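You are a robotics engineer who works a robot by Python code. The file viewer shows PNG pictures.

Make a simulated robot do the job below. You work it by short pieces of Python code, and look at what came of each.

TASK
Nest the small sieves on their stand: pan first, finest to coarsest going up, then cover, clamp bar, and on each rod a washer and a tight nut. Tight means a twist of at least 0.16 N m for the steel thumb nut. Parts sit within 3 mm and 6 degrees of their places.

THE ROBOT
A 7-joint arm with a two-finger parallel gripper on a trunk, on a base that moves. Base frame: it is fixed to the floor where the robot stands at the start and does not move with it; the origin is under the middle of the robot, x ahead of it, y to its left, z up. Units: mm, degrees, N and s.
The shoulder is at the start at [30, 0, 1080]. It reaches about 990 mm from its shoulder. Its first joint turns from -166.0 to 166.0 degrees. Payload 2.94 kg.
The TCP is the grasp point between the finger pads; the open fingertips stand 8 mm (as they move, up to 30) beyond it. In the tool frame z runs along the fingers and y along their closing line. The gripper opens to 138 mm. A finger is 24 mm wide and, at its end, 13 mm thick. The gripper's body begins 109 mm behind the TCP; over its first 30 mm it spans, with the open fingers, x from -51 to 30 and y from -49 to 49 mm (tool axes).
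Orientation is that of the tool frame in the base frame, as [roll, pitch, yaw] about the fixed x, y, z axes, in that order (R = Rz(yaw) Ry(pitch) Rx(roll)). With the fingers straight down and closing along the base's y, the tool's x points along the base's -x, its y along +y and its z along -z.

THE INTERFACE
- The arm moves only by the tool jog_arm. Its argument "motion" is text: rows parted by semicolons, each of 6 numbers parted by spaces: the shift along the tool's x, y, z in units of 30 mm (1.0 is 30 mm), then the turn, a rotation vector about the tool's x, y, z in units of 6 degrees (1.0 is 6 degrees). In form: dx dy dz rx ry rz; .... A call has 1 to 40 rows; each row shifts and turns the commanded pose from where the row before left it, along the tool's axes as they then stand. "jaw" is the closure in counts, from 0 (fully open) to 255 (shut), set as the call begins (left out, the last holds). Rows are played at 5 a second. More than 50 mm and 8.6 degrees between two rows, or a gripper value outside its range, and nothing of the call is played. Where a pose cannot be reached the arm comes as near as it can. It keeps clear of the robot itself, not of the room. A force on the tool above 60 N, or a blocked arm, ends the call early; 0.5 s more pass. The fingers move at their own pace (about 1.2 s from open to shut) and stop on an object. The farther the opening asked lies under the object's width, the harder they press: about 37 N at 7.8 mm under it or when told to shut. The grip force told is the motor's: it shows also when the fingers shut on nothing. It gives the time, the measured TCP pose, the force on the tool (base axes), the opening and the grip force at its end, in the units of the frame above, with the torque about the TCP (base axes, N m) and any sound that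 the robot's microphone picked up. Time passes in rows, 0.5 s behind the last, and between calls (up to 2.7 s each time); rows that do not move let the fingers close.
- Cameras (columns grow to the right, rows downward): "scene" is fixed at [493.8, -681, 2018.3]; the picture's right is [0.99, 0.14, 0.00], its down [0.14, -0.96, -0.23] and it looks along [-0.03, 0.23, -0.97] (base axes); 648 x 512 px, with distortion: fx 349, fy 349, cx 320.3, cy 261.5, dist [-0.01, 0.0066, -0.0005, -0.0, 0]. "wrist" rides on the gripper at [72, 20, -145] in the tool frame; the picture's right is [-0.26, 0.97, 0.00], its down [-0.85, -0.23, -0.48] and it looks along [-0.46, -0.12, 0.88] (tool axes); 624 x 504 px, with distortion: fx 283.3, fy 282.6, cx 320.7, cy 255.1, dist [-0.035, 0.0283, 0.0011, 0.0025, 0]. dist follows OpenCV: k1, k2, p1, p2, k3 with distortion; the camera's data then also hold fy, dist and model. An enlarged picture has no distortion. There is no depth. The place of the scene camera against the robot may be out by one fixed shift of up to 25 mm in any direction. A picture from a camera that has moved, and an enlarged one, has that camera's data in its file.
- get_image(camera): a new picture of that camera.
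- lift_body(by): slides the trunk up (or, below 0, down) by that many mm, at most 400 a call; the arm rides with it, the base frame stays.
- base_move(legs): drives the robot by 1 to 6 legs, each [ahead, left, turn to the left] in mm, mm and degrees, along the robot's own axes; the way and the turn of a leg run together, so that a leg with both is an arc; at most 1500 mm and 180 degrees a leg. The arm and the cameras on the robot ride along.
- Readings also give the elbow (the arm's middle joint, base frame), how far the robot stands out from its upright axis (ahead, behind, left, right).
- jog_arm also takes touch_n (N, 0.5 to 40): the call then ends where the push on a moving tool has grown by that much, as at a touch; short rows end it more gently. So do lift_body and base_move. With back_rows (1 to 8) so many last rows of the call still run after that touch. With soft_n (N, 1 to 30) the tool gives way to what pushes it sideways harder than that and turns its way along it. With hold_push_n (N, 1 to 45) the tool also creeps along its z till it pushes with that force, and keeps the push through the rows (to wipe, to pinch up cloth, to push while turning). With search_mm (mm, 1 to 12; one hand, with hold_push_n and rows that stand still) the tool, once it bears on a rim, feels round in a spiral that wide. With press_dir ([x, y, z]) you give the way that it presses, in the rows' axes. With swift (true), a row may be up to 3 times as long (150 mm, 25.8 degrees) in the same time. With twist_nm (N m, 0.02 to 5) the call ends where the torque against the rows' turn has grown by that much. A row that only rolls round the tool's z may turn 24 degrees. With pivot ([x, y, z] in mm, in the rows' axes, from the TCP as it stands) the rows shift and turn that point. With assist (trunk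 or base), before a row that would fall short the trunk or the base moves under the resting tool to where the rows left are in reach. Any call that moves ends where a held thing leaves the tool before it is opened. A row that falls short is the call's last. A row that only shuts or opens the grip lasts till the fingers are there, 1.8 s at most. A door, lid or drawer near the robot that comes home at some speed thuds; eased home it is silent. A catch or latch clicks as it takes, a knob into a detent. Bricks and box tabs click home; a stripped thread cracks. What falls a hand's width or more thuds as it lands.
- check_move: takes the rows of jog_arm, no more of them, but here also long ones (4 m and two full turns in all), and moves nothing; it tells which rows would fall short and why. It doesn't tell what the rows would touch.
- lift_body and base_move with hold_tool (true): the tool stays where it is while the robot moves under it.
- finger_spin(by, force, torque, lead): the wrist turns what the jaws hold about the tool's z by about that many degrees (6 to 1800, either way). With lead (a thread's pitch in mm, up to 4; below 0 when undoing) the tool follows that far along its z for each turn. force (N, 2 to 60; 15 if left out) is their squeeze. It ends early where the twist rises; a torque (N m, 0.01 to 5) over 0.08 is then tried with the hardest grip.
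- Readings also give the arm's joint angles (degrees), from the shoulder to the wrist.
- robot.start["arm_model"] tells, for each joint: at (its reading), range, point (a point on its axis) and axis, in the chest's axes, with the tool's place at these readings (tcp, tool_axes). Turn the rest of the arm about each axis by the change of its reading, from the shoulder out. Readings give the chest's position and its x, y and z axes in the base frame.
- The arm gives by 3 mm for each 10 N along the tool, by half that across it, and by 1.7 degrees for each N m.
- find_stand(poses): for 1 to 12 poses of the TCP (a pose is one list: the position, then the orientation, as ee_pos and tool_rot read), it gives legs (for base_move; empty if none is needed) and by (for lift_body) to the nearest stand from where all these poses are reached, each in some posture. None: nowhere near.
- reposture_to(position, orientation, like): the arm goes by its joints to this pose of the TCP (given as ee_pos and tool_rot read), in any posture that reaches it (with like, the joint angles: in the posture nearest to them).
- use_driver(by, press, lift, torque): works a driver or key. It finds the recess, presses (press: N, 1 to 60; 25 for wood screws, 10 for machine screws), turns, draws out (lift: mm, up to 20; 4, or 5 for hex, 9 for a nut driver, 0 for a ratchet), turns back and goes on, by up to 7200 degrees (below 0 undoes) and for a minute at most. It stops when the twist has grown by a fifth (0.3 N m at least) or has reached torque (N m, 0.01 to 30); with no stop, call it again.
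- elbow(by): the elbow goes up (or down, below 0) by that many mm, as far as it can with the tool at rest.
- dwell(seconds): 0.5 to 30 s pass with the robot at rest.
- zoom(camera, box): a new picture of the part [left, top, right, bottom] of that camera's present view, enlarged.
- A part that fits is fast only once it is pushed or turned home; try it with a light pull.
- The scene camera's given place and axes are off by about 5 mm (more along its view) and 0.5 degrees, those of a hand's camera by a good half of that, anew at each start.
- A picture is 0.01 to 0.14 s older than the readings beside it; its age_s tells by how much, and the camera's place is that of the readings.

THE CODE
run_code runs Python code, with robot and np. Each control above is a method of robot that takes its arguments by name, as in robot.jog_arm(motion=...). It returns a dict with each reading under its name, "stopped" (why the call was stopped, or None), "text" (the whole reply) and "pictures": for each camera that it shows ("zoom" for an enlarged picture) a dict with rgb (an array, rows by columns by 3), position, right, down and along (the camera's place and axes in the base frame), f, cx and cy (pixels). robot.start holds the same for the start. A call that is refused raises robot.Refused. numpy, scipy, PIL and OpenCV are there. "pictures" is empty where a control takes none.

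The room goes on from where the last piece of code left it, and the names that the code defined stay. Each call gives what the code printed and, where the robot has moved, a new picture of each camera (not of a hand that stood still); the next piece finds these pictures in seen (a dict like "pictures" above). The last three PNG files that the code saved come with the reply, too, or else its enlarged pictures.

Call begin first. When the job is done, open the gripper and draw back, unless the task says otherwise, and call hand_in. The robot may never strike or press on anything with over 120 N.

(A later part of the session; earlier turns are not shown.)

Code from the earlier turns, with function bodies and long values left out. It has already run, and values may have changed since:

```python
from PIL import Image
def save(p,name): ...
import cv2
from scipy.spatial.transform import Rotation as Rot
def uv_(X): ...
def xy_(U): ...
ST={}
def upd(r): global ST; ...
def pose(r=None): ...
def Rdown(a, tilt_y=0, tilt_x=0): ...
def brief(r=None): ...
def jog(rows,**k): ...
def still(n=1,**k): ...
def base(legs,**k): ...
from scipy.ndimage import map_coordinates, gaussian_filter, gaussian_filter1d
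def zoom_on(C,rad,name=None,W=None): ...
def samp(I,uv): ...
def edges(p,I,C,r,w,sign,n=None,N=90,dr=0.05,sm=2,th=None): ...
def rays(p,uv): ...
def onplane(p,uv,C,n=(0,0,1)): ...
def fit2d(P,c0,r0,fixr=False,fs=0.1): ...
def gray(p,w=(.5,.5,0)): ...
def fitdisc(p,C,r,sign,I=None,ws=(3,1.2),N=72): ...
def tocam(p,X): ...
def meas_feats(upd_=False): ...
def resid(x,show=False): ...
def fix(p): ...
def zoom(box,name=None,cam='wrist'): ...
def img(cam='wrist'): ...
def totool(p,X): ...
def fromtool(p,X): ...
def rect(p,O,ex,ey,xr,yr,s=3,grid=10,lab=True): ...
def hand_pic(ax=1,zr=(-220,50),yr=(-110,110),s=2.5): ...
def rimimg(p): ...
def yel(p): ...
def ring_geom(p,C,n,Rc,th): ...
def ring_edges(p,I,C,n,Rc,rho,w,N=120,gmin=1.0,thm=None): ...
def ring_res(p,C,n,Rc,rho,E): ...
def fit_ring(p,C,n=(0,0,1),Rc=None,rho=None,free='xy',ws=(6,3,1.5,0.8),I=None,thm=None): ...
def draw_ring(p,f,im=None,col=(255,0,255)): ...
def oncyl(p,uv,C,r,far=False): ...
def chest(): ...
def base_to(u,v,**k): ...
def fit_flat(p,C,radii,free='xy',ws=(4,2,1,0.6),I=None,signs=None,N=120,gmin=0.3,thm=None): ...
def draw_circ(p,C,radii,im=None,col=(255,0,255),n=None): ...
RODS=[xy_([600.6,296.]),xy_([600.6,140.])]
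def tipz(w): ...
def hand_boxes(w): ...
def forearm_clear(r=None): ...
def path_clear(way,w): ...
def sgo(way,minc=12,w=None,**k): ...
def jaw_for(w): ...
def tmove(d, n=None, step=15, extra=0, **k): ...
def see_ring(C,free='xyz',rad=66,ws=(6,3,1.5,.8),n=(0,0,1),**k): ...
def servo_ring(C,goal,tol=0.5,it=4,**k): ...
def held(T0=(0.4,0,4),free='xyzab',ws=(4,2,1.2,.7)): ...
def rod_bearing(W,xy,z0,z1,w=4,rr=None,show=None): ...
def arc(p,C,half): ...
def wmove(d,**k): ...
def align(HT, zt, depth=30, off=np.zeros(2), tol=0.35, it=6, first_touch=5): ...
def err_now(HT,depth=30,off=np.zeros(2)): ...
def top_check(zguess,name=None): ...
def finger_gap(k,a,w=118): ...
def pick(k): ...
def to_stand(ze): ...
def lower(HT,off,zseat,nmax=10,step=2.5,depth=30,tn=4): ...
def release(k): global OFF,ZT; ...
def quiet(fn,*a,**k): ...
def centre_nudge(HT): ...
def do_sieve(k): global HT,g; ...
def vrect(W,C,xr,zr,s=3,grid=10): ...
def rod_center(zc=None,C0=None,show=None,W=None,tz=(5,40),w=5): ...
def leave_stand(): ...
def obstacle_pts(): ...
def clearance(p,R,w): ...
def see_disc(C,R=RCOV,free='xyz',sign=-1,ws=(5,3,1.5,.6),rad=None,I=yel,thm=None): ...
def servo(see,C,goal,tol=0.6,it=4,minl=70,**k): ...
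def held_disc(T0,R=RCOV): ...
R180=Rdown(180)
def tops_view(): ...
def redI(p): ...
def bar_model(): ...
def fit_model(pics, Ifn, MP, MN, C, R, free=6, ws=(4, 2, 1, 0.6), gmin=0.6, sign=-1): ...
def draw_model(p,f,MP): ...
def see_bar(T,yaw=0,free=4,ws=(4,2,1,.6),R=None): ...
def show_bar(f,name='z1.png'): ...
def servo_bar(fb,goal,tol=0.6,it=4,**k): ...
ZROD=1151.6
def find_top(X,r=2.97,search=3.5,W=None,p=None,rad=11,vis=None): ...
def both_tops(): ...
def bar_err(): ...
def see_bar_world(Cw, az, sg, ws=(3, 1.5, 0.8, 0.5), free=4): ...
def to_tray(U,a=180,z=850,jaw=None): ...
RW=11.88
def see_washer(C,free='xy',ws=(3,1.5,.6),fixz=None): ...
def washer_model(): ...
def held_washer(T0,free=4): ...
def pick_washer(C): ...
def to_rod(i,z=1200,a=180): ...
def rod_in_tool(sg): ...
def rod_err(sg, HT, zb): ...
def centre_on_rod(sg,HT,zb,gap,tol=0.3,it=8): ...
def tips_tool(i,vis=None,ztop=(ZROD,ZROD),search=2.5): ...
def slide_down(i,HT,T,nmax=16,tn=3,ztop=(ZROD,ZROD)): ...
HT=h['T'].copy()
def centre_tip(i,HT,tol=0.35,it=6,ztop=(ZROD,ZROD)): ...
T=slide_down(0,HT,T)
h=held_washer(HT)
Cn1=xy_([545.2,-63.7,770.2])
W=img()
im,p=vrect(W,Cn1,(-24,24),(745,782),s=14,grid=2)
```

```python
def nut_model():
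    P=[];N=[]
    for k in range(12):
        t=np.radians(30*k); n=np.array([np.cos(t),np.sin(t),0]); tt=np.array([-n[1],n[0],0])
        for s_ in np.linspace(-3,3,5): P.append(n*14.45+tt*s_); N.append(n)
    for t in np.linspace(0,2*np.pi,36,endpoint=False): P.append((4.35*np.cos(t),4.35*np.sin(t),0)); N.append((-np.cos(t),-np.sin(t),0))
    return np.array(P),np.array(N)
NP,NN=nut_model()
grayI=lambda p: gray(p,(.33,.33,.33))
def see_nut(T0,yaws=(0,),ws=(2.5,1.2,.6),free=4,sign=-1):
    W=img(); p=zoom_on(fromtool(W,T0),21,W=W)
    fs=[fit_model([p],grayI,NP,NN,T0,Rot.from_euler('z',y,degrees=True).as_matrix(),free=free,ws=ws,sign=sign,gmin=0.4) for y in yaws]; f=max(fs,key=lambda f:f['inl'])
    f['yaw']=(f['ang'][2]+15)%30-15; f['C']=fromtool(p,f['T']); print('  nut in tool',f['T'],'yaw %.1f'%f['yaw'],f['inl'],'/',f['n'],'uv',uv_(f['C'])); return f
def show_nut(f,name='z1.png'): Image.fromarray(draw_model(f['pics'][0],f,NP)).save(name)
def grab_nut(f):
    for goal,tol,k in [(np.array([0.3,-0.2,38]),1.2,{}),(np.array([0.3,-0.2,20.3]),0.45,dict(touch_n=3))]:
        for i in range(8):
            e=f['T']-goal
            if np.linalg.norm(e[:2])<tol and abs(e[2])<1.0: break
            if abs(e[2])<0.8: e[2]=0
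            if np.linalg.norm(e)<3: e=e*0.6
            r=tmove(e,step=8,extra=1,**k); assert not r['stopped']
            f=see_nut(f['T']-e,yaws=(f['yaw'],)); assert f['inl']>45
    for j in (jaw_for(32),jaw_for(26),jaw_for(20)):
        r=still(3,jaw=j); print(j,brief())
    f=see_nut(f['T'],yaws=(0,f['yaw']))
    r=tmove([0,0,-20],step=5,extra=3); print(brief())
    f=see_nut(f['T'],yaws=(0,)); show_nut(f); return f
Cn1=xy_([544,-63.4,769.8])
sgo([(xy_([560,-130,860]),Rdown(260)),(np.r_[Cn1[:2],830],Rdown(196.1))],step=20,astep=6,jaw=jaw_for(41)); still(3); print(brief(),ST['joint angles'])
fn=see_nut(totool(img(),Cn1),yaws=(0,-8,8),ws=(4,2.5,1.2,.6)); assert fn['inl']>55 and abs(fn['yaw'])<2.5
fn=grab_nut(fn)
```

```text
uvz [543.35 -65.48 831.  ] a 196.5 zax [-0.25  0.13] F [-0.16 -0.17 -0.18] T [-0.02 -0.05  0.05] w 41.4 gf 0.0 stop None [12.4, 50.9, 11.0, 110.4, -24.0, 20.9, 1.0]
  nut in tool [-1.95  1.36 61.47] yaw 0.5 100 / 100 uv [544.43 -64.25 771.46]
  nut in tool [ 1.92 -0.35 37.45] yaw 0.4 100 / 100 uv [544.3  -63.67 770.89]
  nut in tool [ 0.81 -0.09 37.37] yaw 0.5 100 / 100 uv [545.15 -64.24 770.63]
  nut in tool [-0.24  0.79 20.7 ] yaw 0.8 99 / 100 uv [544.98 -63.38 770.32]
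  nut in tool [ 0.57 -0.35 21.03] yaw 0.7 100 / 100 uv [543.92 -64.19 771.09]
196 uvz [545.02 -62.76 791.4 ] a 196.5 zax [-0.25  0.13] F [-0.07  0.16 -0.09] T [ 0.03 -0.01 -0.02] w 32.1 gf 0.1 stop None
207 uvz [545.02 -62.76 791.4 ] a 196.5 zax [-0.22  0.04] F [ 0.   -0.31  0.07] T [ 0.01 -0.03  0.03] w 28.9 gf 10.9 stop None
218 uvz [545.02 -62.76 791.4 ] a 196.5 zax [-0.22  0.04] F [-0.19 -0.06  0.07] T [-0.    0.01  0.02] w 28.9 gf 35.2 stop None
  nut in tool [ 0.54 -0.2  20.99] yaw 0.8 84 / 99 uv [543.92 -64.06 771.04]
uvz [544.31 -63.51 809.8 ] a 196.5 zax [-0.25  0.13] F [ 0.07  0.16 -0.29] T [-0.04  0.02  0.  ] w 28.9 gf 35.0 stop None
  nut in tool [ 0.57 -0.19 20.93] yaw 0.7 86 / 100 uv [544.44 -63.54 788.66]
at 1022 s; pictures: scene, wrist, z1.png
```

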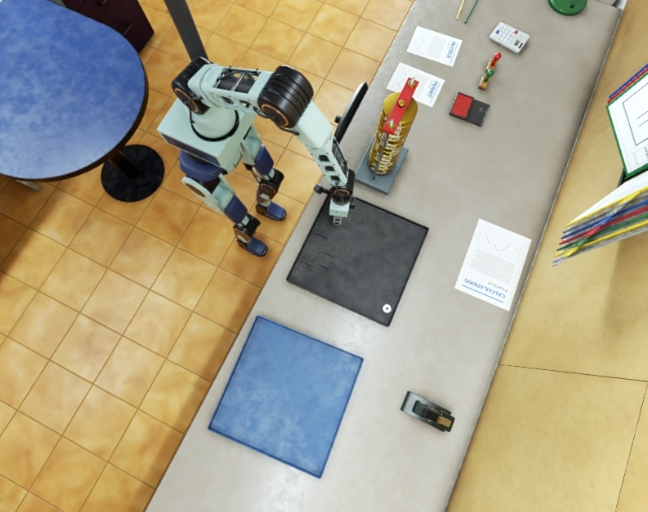

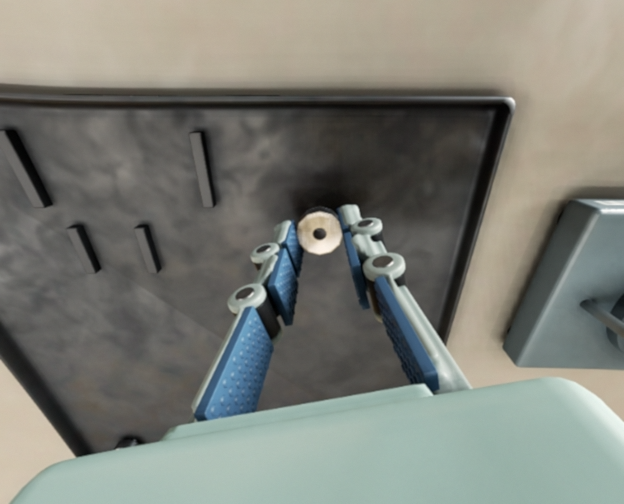

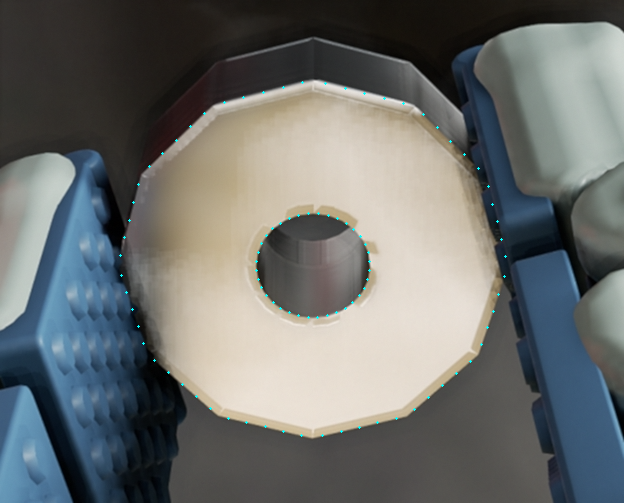

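```python
NT=fn['T'].copy(); ZW=1130.4
def to_rod_nut(i,a=355):
    p=uv_(pose()[0]); U=uv_(RODS[i])
    sgo([(xy_([p[0],p[1],900]),pose()[1]),(xy_([540,-80,1100]),R180),(xy_([510,80,1230]),R180),(xy_([570,U[1],1240]),Rdown(230))],step=30,astep=8)
    sgo([(np.r_[RODS[i],1240],Rdown(290)),(np.r_[RODS[i],1238],Rdown(a))],step=30,astep=8); still(2)
    sgo([(np.r_[RODS[i],1236],Rdown(a))]); still(2); print(brief(),ST['joint angles'])
def washer_arc(i,half=50,W=None,C0=None,z=ZW):
    C0=np.r_[RODS[i],z] if C0 is None else C0; p=zoom_on(C0,19,W=W); I=gaussian_filter(np.asarray(p['rgb'],float)[...,1],1.0)
    fs=[fit_flat(p,C0+[du,dv,0],[RW],signs=[-1],I=I,thm=arc(p,C0,half),N=300,ws=(2,1,.5)) for du,dv in ((0,0),(1.5,0),(-1.5,0),(0,1.5),(0,-1.5))]
    f=max(fs,key=lambda f:f['inl']); f['p']=p; f['T']=totool(p,f['C']); return f
def calib_rod(i):
    W=img(); vis=[]; C,p,s_=find_top(np.r_[RODS[i],ZROD],W=W,vis=vis,search=4); f=washer_arc(i,W=W,half=70)
    Tt=totool(p,C); d=(Tt-f['T'])@p['tool'][1].T
    print('tip',Tt,'%.1f'%s_,'washer',f['T'],f['inl'],'tip-washer',uv_(d))
    Image.fromarray(np.hstack([vis[0],cv2.resize(draw_circ(f['p'],f['C'],[RW]),(416,336))])).save('z1.png'); return d[:2]
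to_rod_nut(1); DW=calib_rod(1); fn=see_nut(NT,sign=0,ws=(1,.6))
```

```text
uvz [ 600.83  142.41 1236.3 ] a 355.3 zax [ 0.09 -0.11] F [ 0.07  0.24 -0.21] T [ 0.01  0.01 -0.05] w 28.9 gf 35.3 stop None [16.3, 36.1, 60.4, 74.5, -31.0, 86.1, -134.0]
tip [-0.15  0.03 84.41] 3.0 washer [ -0.01   0.87 105.61] 120 tip-washer [-0.13  0.87 21.2 ]
  nut in tool [-1.54 -0.85 26.16] yaw 1.0 64 / 100 uv [ 598.53  141.79 1209.84]
at 1033 s; pictures: scene, wrist, z1.png
```

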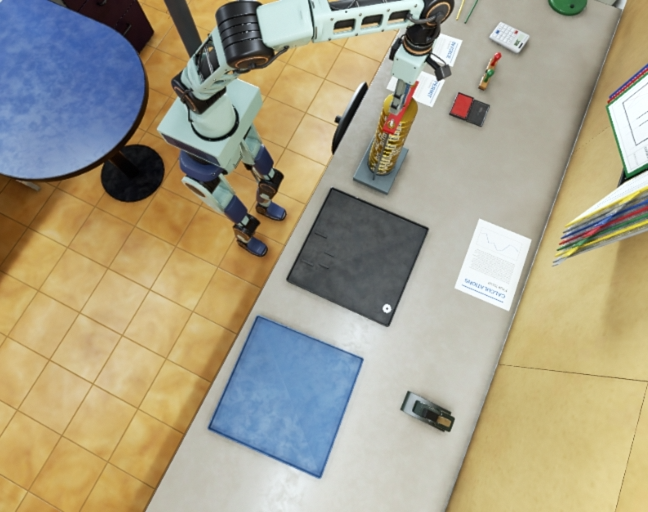

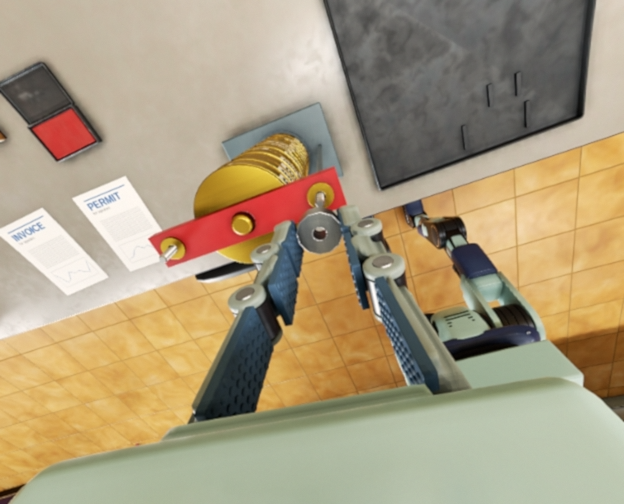

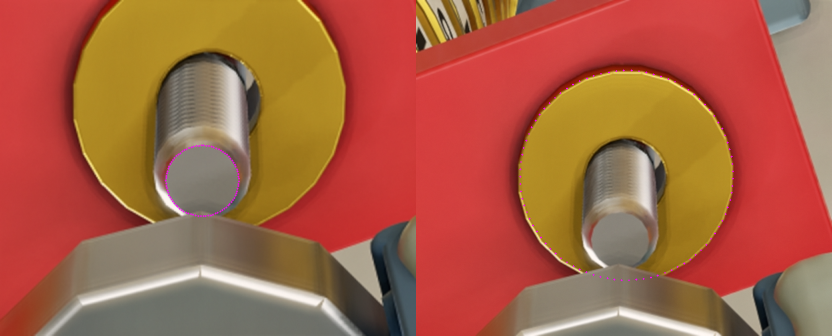

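```python
NB=NT[2]+14.7
def nut_err(i,DW,half=48):
    f=washer_arc(i,half=half); p=f['p']; T=totool(p,f['C']+[DW[0],DW[1],ZROD-ZW]); return T[:2]-NT[:2],T[2]-NB,f
def seat_nut(i,DW):
    e,gp,f=nut_err(i,DW,70); print(e,gp)
    r=tmove([*e*0.8,gp-9],step=4,extra=1,touch_n=3); assert not r['stopped']
    for k in range(22):
        e,gp,f=nut_err(i,DW); print('err',e,'gap %.1f'%gp,f['inl'],'z %.1f'%ST['ee_pos'][2],'F',uv_(ST['ft_force']),'TOUCH' if ST['stopped'] else '')
        assert f['inl']>40
        if ST['stopped'] or gp<-9: break
        c=np.clip(e*0.5,-.6,.6) if np.linalg.norm(e)>0.25 else np.zeros(2)
        dz=0 if (gp<2.5 and gp>0 and np.linalg.norm(e)>0.6) else 1.3
        r=tmove([*c,dz],n=2,touch_n=3)
    Image.fromarray(draw_circ(f['p'],f['C'],[RW])).save('z1.png')
seat_nut(1,DW); print(brief())
```

```text
[-0.72  0.21] 48.77438988730076
err [ 0.22 -0.17] gap 9.0 84 z 1195.9 F [ 0.13 -0.07  0.2 ] 
err [ 1.51 -0.69] gap 8.3 84 z 1195.3 F [-0.51 -0.37 -0.7 ] 
err [-0.12 -0.13] gap 7.2 84 z 1194.0 F [-0.16 -0.15 -0.5 ] 
err [ 0.45 -0.87] gap 4.5 84 z 1192.3 F [ 0.13 -0.07 -0.9 ] 
err [-0.17 -0.17] gap 1.0 84 z 1189.8 F [ 0.69 -0.2  -1.3 ] 
err [-0.71 -0.24] gap 1.8 84 z 1189.2 F [-0.26 -0.5  -0.3 ] 
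err [-0.27  0.45] gap 2.9 84 z 1190.3 F [-0.01 -0.32 -0.2 ] 
err [0.47 0.24] gap 1.4 84 z 1188.7 F [-0.46 -0.88 -1.5 ] 
err [0.18 0.23] gap 1.0 84 z 1188.3 F [ 0.5  -0.26  0.8 ] 
err [ 0.46 -0.29] gap -2.4 84 z 1184.6 F [1.86 1.1  0.2 ] 
err [ 0.46 -0.34] gap -3.4 84 z 1184.6 F [3.02 0.73 0.5 ] 
err [ 0.02 -0.4 ] gap -3.6 84 z 1182.5 F [ 0.87  0.58 -0.7 ] 
err [ 0.49 -0.34] gap -6.9 84 z 1181.6 F [ 0.78 -0.49 -1.4 ] 
err [ 0.61 -0.29] gap -9.1 84 z 1179.3 F [-0.29 -0.09 -0.2 ] 
uvz [ 599.5   140.95 1179.3 ] a 355.3 zax [ 0.2  -0.02] F [-0.29 -0.09 -0.2 ] T [ 0.03  0.02 -0.06] w 28.0 gf 33.0 stop None
at 1045 s; pictures: scene, wrist, z1.png
```

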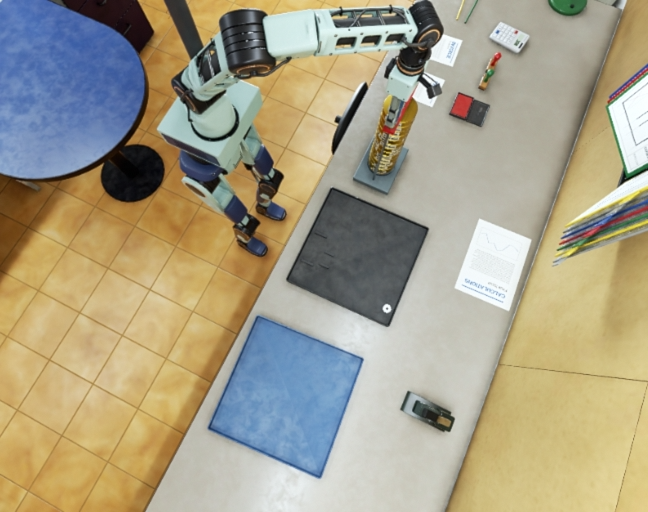

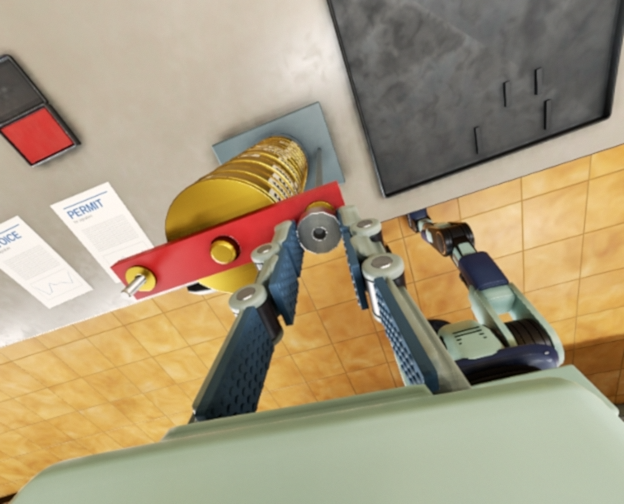

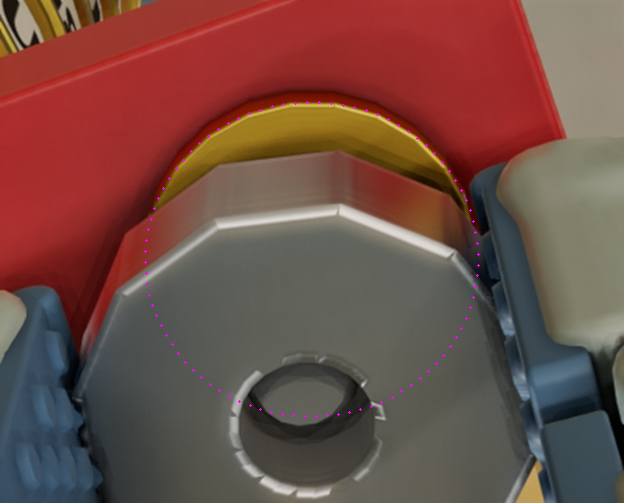

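```python
r=still(3); print(r['text'])
W=img(); p=zoom_on(fromtool(W,NT),21,'z1.png',W=W)
Image.fromarray(rect(p,fromtool(p,NT),p['tool'][1][:,1],-p['tool'][1][:,0],(-20,20),(-22,18),s=16,grid=2)).save('z2.png')
```

```text
t: 1045.5
ee_pos: [614.3, -43.6, 1179.4]
tool_rot: [-180.0, -0.2, -22.0]
ft_force: [-0.7, 0.0, 0.2]
mean force: [0.0, -0.01, -0.74]
torque: [0.03, -0.02, -0.02]
gripper_width: 28.0
grip_force: 32.4
joint angles: [17.2, 37.8, 58.8, 81.8, -32.4, 78.2, -132.3]
elbow: [292.0, -178.3, 1492.7]
joints allow a turn about the tool's z of: [330.0, -60.0]
trunk travel left (down, up): [-440.0, 13.0]
robot x, y, heading: [52.0, -63.5, -16.9]
stands out: [627.0, 283.0, 283.0, 283.0]
chest position: [52.6, -62.1, 1220.5]
chest axes: [[0.9565, -0.2916, 0.0], [0.2916, 0.9565, 0.0], [0.0001, 0.0, 1.0]]
at 1046 s; pictures: scene, wrist, z1.png, z2.png
```

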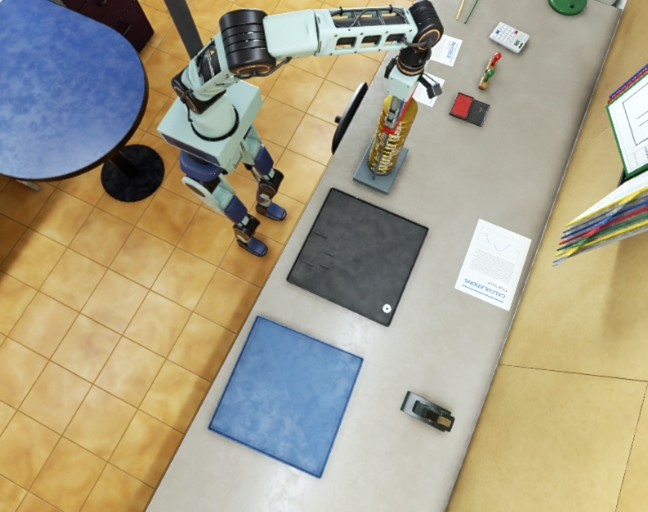

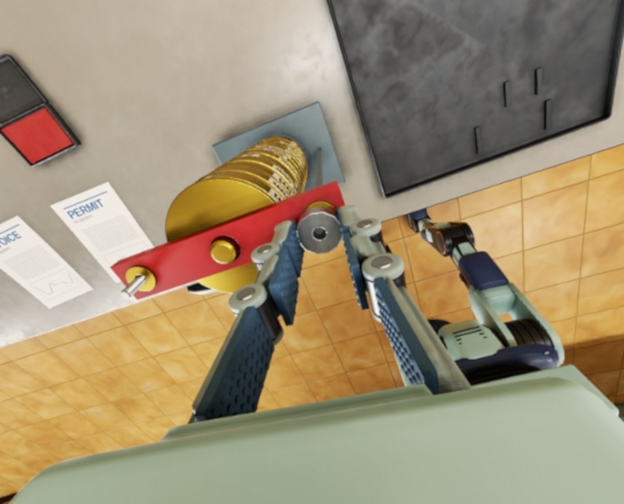

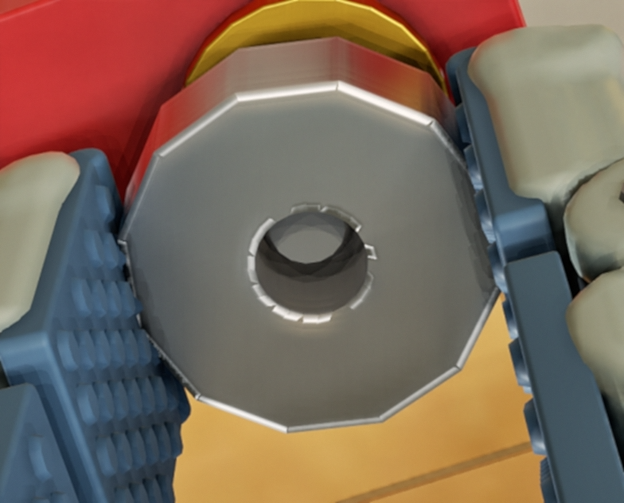

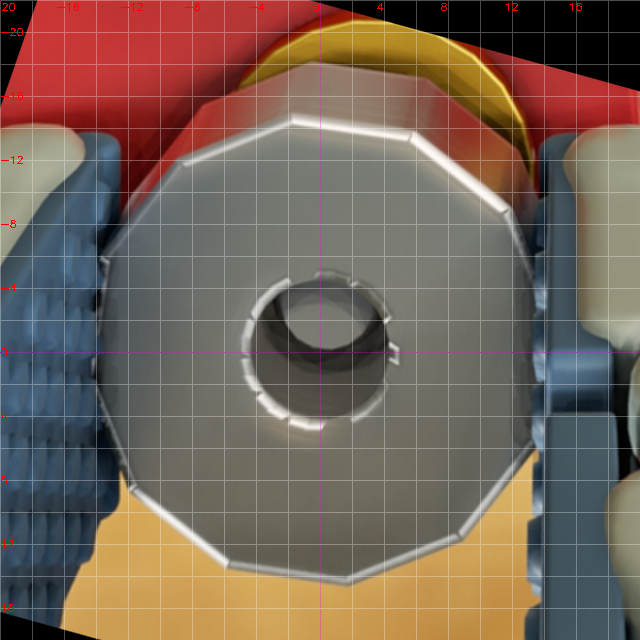

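```python
for k in range(5):
    r=tmove([0,0,1.5],n=2,touch_n=3); e,gp,f=nut_err(1,DW,35); print('err',e,'gap %.1f'%gp,brief()[:150])
    if r['stopped'] or r['ft_force'][2]>3: break
W=img(); p=zoom_on(fromtool(W,NT),21,W=W)
Image.fromarray(rect(p,fromtool(p,NT),p['tool'][1][:,1],-p['tool'][1][:,0],(-20,20),(-22,18),s=16,grid=2)).save('z2.png')
```

```text
err [-0.01 -0.45] gap -8.3 uvz [ 598.6   140.15 1178.8 ] a 355.3 zax [ 0.2  -0.02] F [-0.5   0.26 -1.2 ] T [ 0.03 -0.01 -0.03] w 28.0 gf 32.0 stop None
err [-0.13 -0.33] gap -10.2 uvz [ 599.84  140.22 1177.4 ] a 355.3 zax [ 0.2  -0.02] F [-1.38  0.41 -1.7 ] T [0.02 0.03 0.01] w 28.0 gf 32.7 stop None
err [-0.81 -0.17] gap -10.7 uvz [ 599.87  140.44 1175.4 ] a 355.3 zax [ 0.2  -0.02] F [ 0.7   0.43 -0.3 ] T [-0.01  0.02  0.01] w 28.0 gf 32.5 stop None
err [-0.45 -0.2 ] gap -14.0 uvz [ 600.72  140.08 1172.5 ] a 355.3 zax [0.21 0.08] F [ 1.67  1.36 -1.5 ] T [-0.02  0.02  0.01] w 28.0 gf 32.3 stop None
err [-0.47 -0.16] gap -14.0 uvz [ 600.72  140.08 1172.5 ] a 355.3 zax [0.21 0.08] F [ 0.6  -0.23  0.1 ] T [ 0.05 -0.03 -0.03] w 27.6 gf 32.2 stop stopped in row 2: the force on t
at 1050 s; pictures: scene, wrist, z2.png
```

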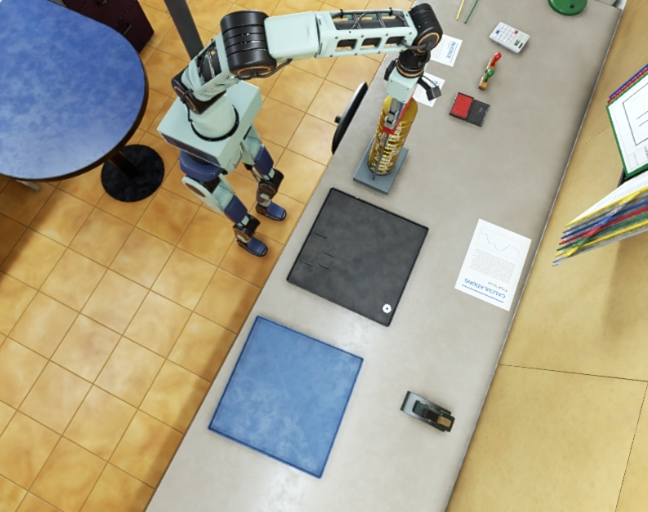

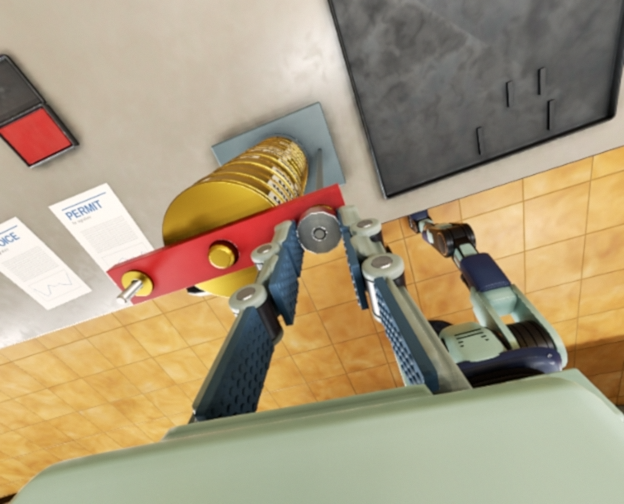

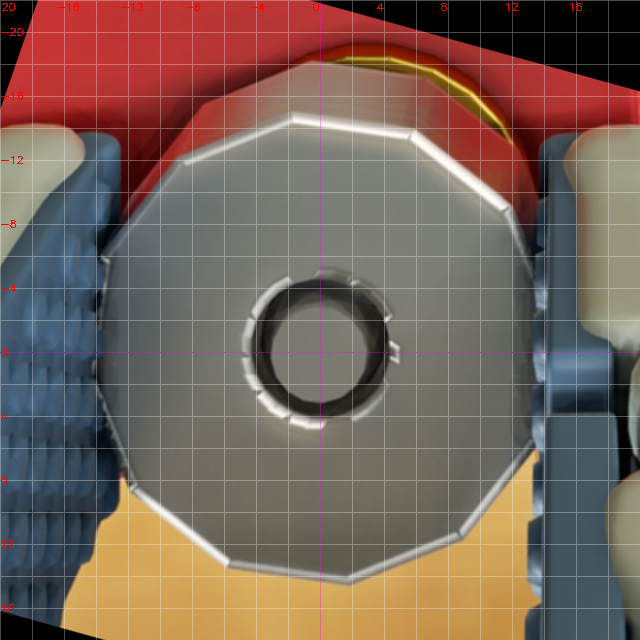

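```python
def roll(deg,per=12,**k):
    n=int(np.ceil(abs(deg)/per)); return jog([np.r_[0,0,0,0,0,deg/n/6]]*n,**k)
def nut_pic(name,T=None):
    T=NT if T is None else T
    W=img(); p=zoom_on(fromtool(W,T),23,W=W); im=rect(p,fromtool(p,T),p['tool'][1][:,1],-p['tool'][1][:,0],(-20,20),(-22,18),s=14,grid=2); Image.fromarray(im).save(name); return p
r=roll(300,hold_push_n=4,twist_nm=0.13); print(r['text']); nut_pic('z1.png')
```

```text
t: 1055.3
ee_pos: [613.7, -44.0, 1171.8]
tool_rot: [179.7, -0.2, 37.8]
ft_force: [1.2, 1.2, 2.2]
torque: [-0.06, 0.03, 0.01]
gripper_width: 27.6
grip_force: 31.6
joint angles: [-23.8, 26.7, -5.6, 82.7, 2.5, 70.5, 143.2]
elbow: [267.5, -53.8, 1527.5]
joints allow a turn about the tool's z of: [30.0, -360.0]
trunk travel left (down, up): [-440.0, 13.0]
robot x, y, heading: [52.0, -63.5, -16.9]
stands out: [613.0, 283.0, 283.0, 283.0]
chest position: [52.4, -62.2, 1220.5]
chest axes: [[0.9565, -0.2916, 0.0001], [0.2916, 0.9565, 0.0001], [-0.0001, -0.0001, 1.0]]
at 1055 s; pictures: scene, wrist, z1.png
```

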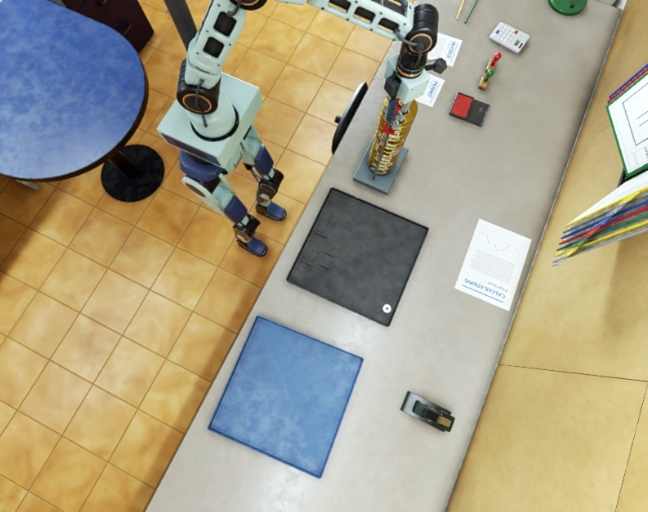

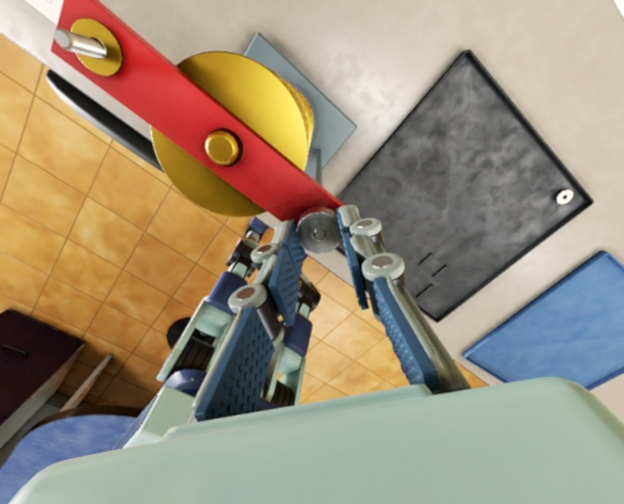

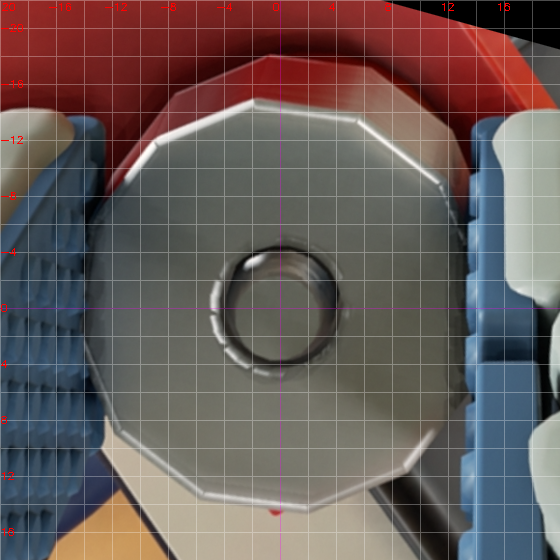

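```python
for k in range(4):
    r=tmove([0,0,-1.2],n=2,extra=2); print(brief())
    if r['ft_force'][2]<-3.5: break
nut_pic('z1.png')
```

```text
uvz [ 599.02  140.49 1171.8 ] a 55.2 zax [ 0.36 -0.01] F [2.84 0.79 0.42] T [-0.01 -0.08 -0.06] w 27.6 gf 32.0 stop None
uvz [ 599.12  140.52 1171.8 ] a 55.3 zax [0.14 0.03] F [ 0.23  0.01 -2.16] T [ 0.04 -0.03 -0.08] w 27.6 gf 32.3 stop None
uvz [ 599.12  140.52 1171.8 ] a 55.3 zax [0.14 0.03] F [-0.34 -0.28 -4.97] T [-0.03 -0.04 -0.02] w 27.6 gf 32.4 stop None
at 1058 s; pictures: scene, wrist, z1.png
```

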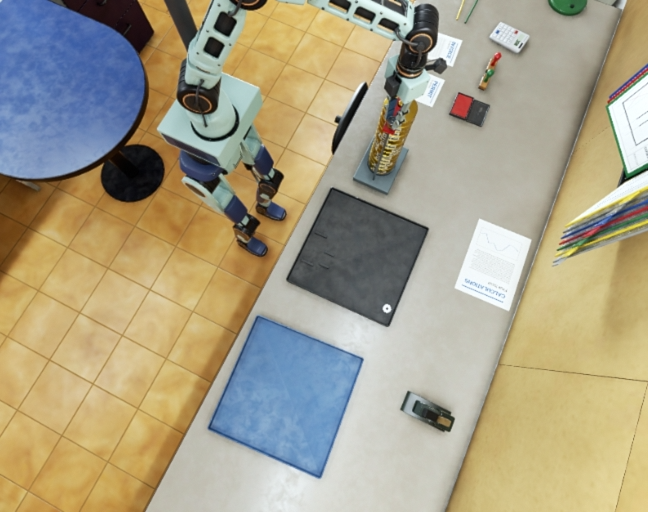

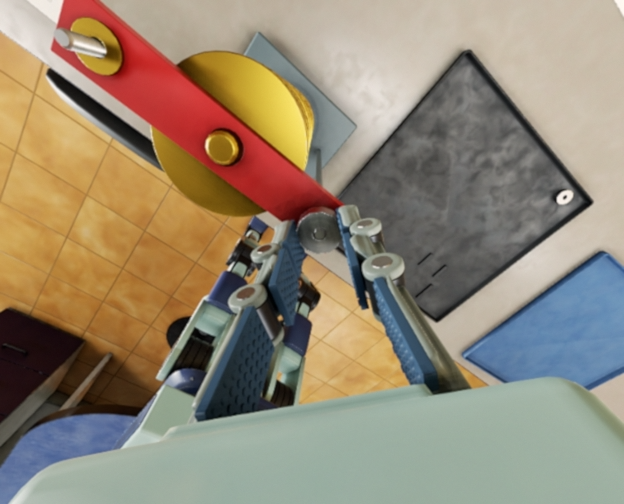

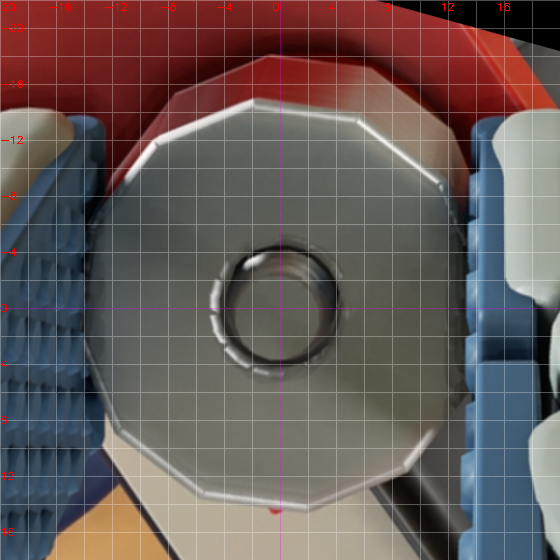

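```python
r=tmove([0,0,2.0],n=2,extra=2); print(brief())
r=still(3,jaw=jaw_for(42)); r=roll(-150,per=20); r=still(2); print(brief(),ST['joint angles'])
r=upd(robot.finger_spin(by=1080,force=15,lead=1.25)); print(r['text']); nut_pic('z1.png')
```

```text
uvz [ 599.02  140.49 1171.8 ] a 55.3 zax [0.28 0.05] F [ 1.39  0.74 -1.14] T [-0.01 -0.   -0.07] w 27.6 gf 32.3 stop None
uvz [ 598.59  139.52 1173.1 ] a 205.0 zax [0.14 0.18] F [ 0.29 -0.11  0.13] T [ 0.01  0.03 -0.02] w 41.7 gf 0.0 stop None [-4.9, 27.8, 21.1, 82.6, -10.1, 71.3, 2.4]
t: 1126.5
ee_pos: [615.3, -43.8, 1169.6]
tool_rot: [-180.0, -0.6, -172.5]
ft_force: [0.4, 0.5, 0.9]
mean force: [-0.07, 0.02, -0.23]
torque: [0.0, -0.02, -0.01]
gripper_width: 44.1
grip_force: 0.0
joint angles: [-12.3, 27.7, 10.7, 81.9, -5.2, 71.4, -0.9]
elbow: [276.1, -81.5, 1525.6]
trunk travel left (down, up): [-440.0, 13.0]
robot x, y, heading: [52.0, -63.5, -16.9]
stands out: [588.0, 283.0, 283.0, 283.0]
chest position: [52.6, -62.1, 1220.5]
chest axes: [[0.9565, -0.2916, 0.0], [0.2916, 0.9565, 0.0], [0.0, 0.0, 1.0]]
fingers rolled: 1080.0
strokes: 8
at 1127 s; pictures: scene, wrist, z1.png
```

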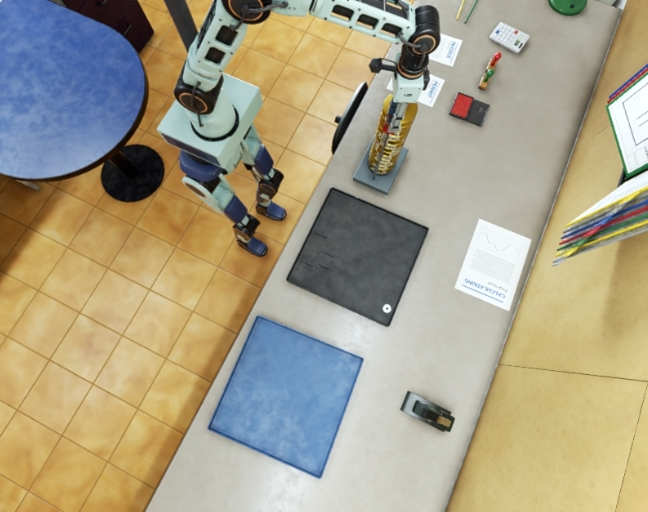

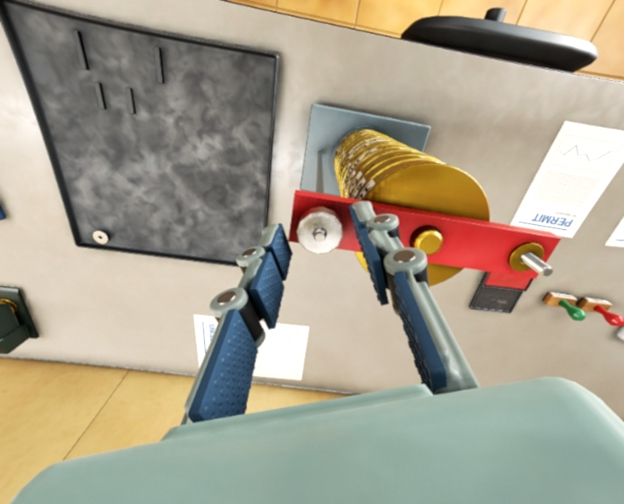

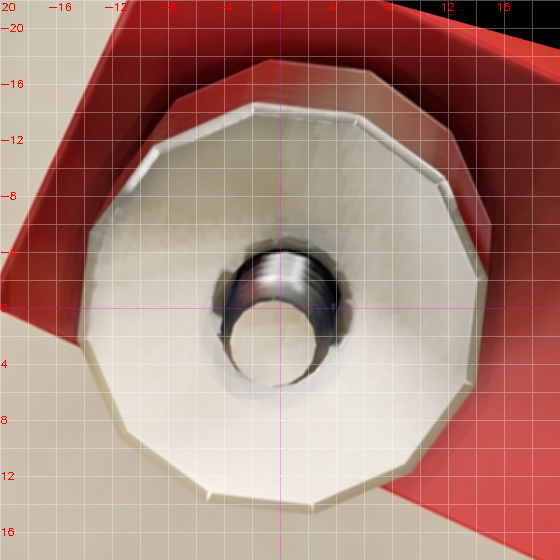

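```python
r=tmove([0,0,-60],step=8,extra=1,touch_n=4); print(brief())
sgo([(xy_([540,120,1230]),R180),(xy_([510,40,1200]),R180),(xy_([530,-80,1100]),R180)],step=30,astep=8)
r=upd(robot.lift_body(by=-140)); print(chest(),brief())
base_to(70,-280); base_to(95,-290); print(chest())
Cn2=xy_([843,-293,770])
sgo([(xy_([700,-293,900]),R180),(xy_([825,-293,835]),Rdown(180,tilt_y=-13))],step=30,jaw=jaw_for(60)); still(2); print(brief(),ST['joint angles'])
p=zoom_on(Cn2,34); Image.fromarray(rect(p,Cn2,xy_([0,1,0]),xy_([1,0,0]),(-30,30),(-30,30),s=11,grid=5)).save('z1.png')
```

```text
uvz [ 600.67  139.22 1229.  ] a 204.8 zax [-0.45 -0.21] F [ 0.12 -0.38 -0.3 ] T [-0.   -0.02 -0.01] w 44.1 gf 0.1 stop None
[  67.64  -43.98 1080.2 ] uvz [528.61 -80.02 962.3 ] a 179.9 zax [0.  0.1] F [-0.18  0.57 -0.3 ] T [-0.04  0.02 -0.01] w 44.1 gf 0.2 stop None
[  95.48 -289.4  1079.8 ]
uvz [ 825.   -294.17  832.6 ] a 180.0 zax [12.99  0.1 ] F [ 0.09 -0.19  0.32] T [-0.02  0.   -0.01] w 60.7 gf 0.1 stop None [-0.2, 57.0, -0.7, 63.8, 1.0, 46.2, -0.9]
at 1143 s; pictures: scene, wrist, z1.png
```

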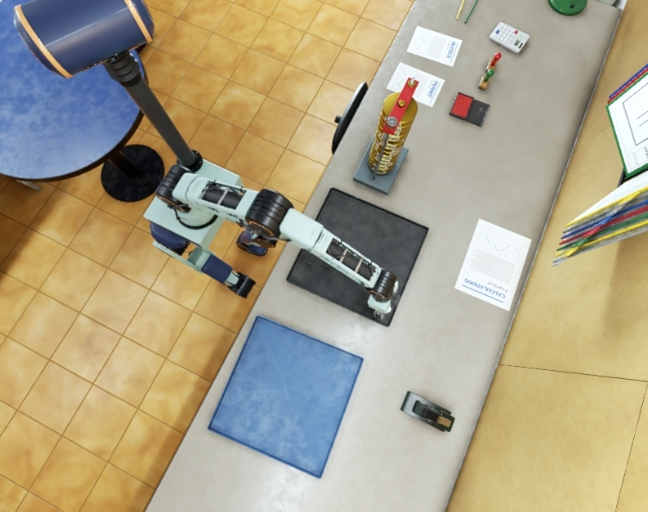

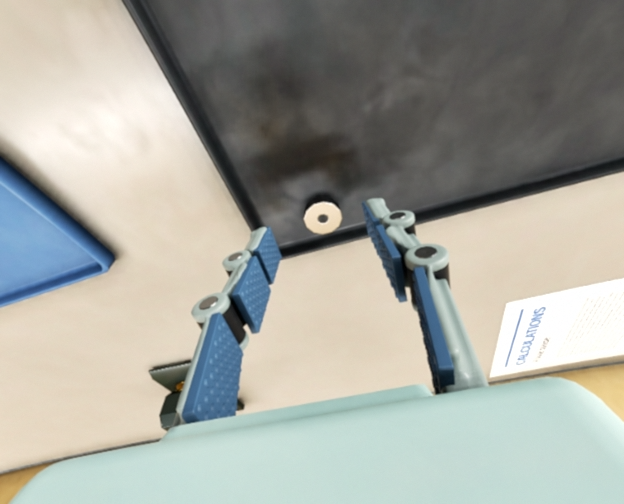

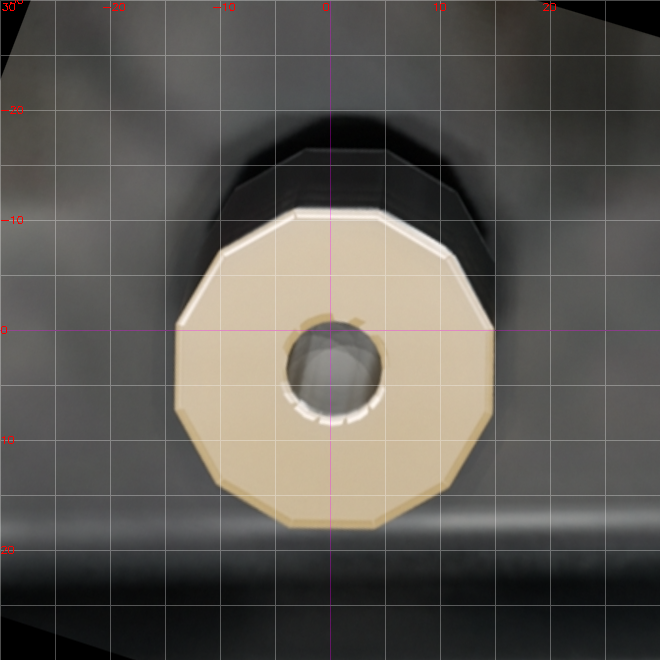

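```python
Cn2=xy_([846.4,-292.6,770]); RT=Rdown(179.5,tilt_y=-9)
def see_nut_w(C,az=0):
    W=img(); p=zoom_on(C,21,W=W); R=p['tool'][1].T@Rdown(179.4+az)
    f=fit_model([p],grayI,NP,NN,totool(p,C),R,free=4,ws=(3,1.5,.6),sign=-1,gmin=0.4); f['C']=fromtool(p,f['T']); return f
sgo([(Cn2-RT[:,2]*55,RT)],step=15,jaw=jaw_for(42)); still(3); print(brief(),ST['joint angles'])
f=servo(see_nut_w,Cn2,np.array([-0.4,-0.2,38]),tol=1.2,minl=55)
f=servo(see_nut_w,f['C'],np.array([-0.4,-0.2,21.3]),tol=0.8,it=6,minl=55,touch_n=3); print(brief())
for j in (jaw_for(32),jaw_for(26),jaw_for(22)):
    r=still(3,jaw=j); print(j,brief())
zp=ST['ee_pos'][2]
r=wmove([0,0,35],step=7,extra=2); print(brief()); nut_pic('z1.png')
```

```text
uvz [ 839.12 -291.76  826.1 ] a 179.5 zax [ 9.06 -0.38] F [-0.14 -0.09 -0.01] T [-0.03  0.01  0.  ] w 42.6 gf 0.0 stop None [-0.6, 63.9, -1.1, 50.4, 0.9, 56.7, 0.0]
  in tool [ 1.81 -0.85 56.09] inl 98 uv [ 845.81 -293.87  771.3 ]
  in tool [-0.21 -0.08 37.7 ] inl 99 uv [ 846.09 -293.25  770.45]
  in tool [-0.23 -0.1  37.72] inl 99 uv [ 846.11 -293.27  770.44]
  in tool [-0.85 -0.06 20.69] inl 97 uv [ 846.63 -293.24  770.17]
uvz [ 842.51 -293.22  790.7 ] a 179.5 zax [ 8.96 -0.38] F [-0.82 -0.05  0.1 ] T [-0.01 -0.01 -0.02] w 42.6 gf 0.0 stop None
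196 uvz [ 842.48 -293.13  790.8 ] a 179.5 zax [ 8.96 -0.38] F [-0.06 -0.11  0.02] T [-0.01 -0.   -0.02] w 31.5 gf 0.1 stop None
207 uvz [ 842.48 -293.13  790.8 ] a 179.5 zax [ 8.96 -0.38] F [ 0.14  0.13 -0.4 ] T [-0.01 -0.    0.  ] w 29.9 gf 14.4 stop None
214 uvz [ 842.48 -293.13  790.8 ] a 179.5 zax [ 8.96 -0.38] F [-0.21  0.11  0.3 ] T [0.01 0.01 0.03] w 29.9 gf 35.0 stop None
uvz [ 842.31 -292.24  824.7 ] a 179.5 zax [ 8.96 -0.38] F [-0.03 -0.52 -0.74] T [-0.    0.01 -0.01] w 29.9 gf 35.0 stop None
at 1151 s; pictures: scene, wrist, z1.png
```

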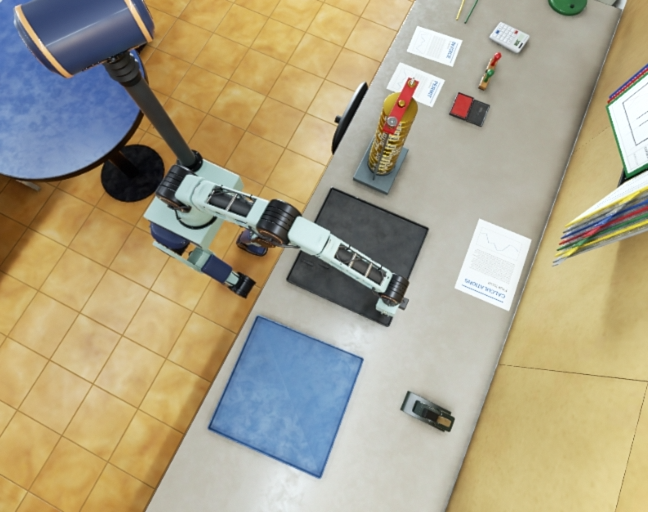

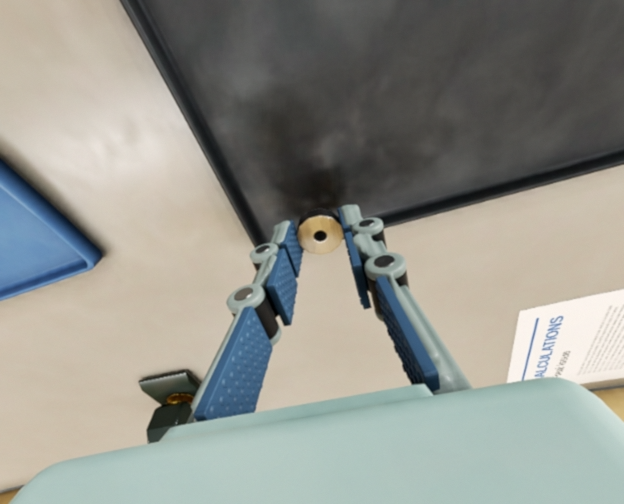

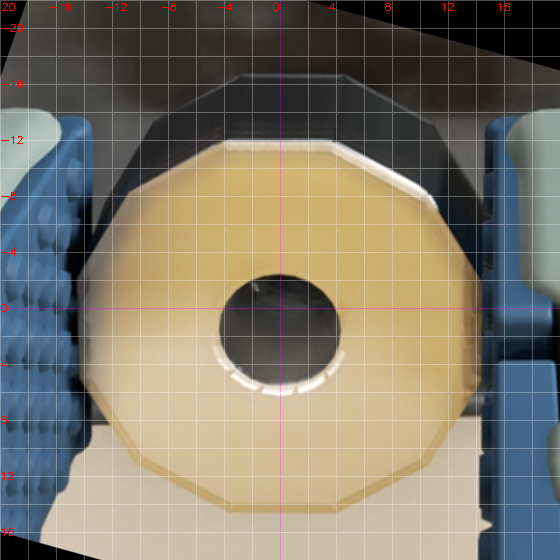

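```python
sgo([(xy_([690,-240,825]),RT),(xy_([690,-240,802]),RT)],step=20); still(1)
r=wmove([0,0,-16],n=14,touch_n=2.5); print(brief()); assert r['stopped'] and abs(r['ee_pos'][2]-zp)<3
Cn2=fromtool(img(),[-0.85,-0.2,20.7])
r=still(4,jaw=jaw_for(42)); r=tmove([0,0,-35],step=7,extra=1)
sgo([(np.r_[Cn2[:2],830],Rdown(179.5))],step=15); still(2); print(brief())
fn=see_nut(totool(img(),Cn2),yaws=(0,-8,8),ws=(4,2.5,1.2,.6)); assert fn['inl']>55 and abs(fn['yaw'])<3
fn=grab_nut(fn)
```

```text
uvz [ 686.89 -240.83  791.  ] a 179.5 zax [8.97 0.22] F [-0.35  0.1  -0.1 ] T [ 0.01 -0.01 -0.01] w 29.9 gf 35.7 stop stopped in row 14: the force on the tool changed by as much as was asked; the commanded pose now lies on the row's line, as far along as the tool got
uvz [ 692.19 -241.38  828.9 ] a 179.5 zax [-0.2 -0.3] F [-0.56  0.01 -0.32] T [ 0.01 -0.02 -0.01] w 41.7 gf 0.1 stop None
  nut in tool [-1.09 -0.01 59.17] yaw 0.5 100 / 100 uv [ 692.07 -239.96  770.73]
  nut in tool [ 0.44 -0.72 38.55] yaw 0.6 100 / 100 uv [ 692.9  -241.47  770.42]
  nut in tool [ 0.4  -0.51 20.36] yaw 0.5 100 / 100 uv [ 691.76 -241.06  770.61]
196 uvz [ 693.51 -240.23  791.9 ] a 179.5 zax [-0.2 -0.3] F [-0.13 -0.09 -0.01] T [ 0.02 -0.02 -0.03] w 31.9 gf 0.4 stop None
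207 uvz [ 693.61 -240.2   791.9 ] a 179.5 zax [-0.2 -0.2] F [0.2  0.12 0.42] T [-0.01  0.03  0.03] w 30.1 gf 14.0 stop None
218 uvz [ 693.61 -240.2   791.9 ] a 179.5 zax [-0.2 -0.2] F [0.23 0.36 0.04] T [ 0.02 -0.02 -0.03] w 30.1 gf 35.2 stop None
  nut in tool [ 0.37 -0.19 20.44] yaw 0.3 99 / 100 uv [ 691.82 -240.72  770.54]
uvz [ 692.26 -239.89  811.1 ] a 179.5 zax [-0.2 -0.2] F [-0.02 -0.13 -0.46] T [-0.02  0.03  0.  ] w 30.1 gf 35.4 stop None
  nut in tool [ 0.31 -0.23 20.65] yaw 0.4 99 / 100 uv [ 690.91 -240.88  790.02]
at 1168 s; pictures: scene, wrist, z1.png
```

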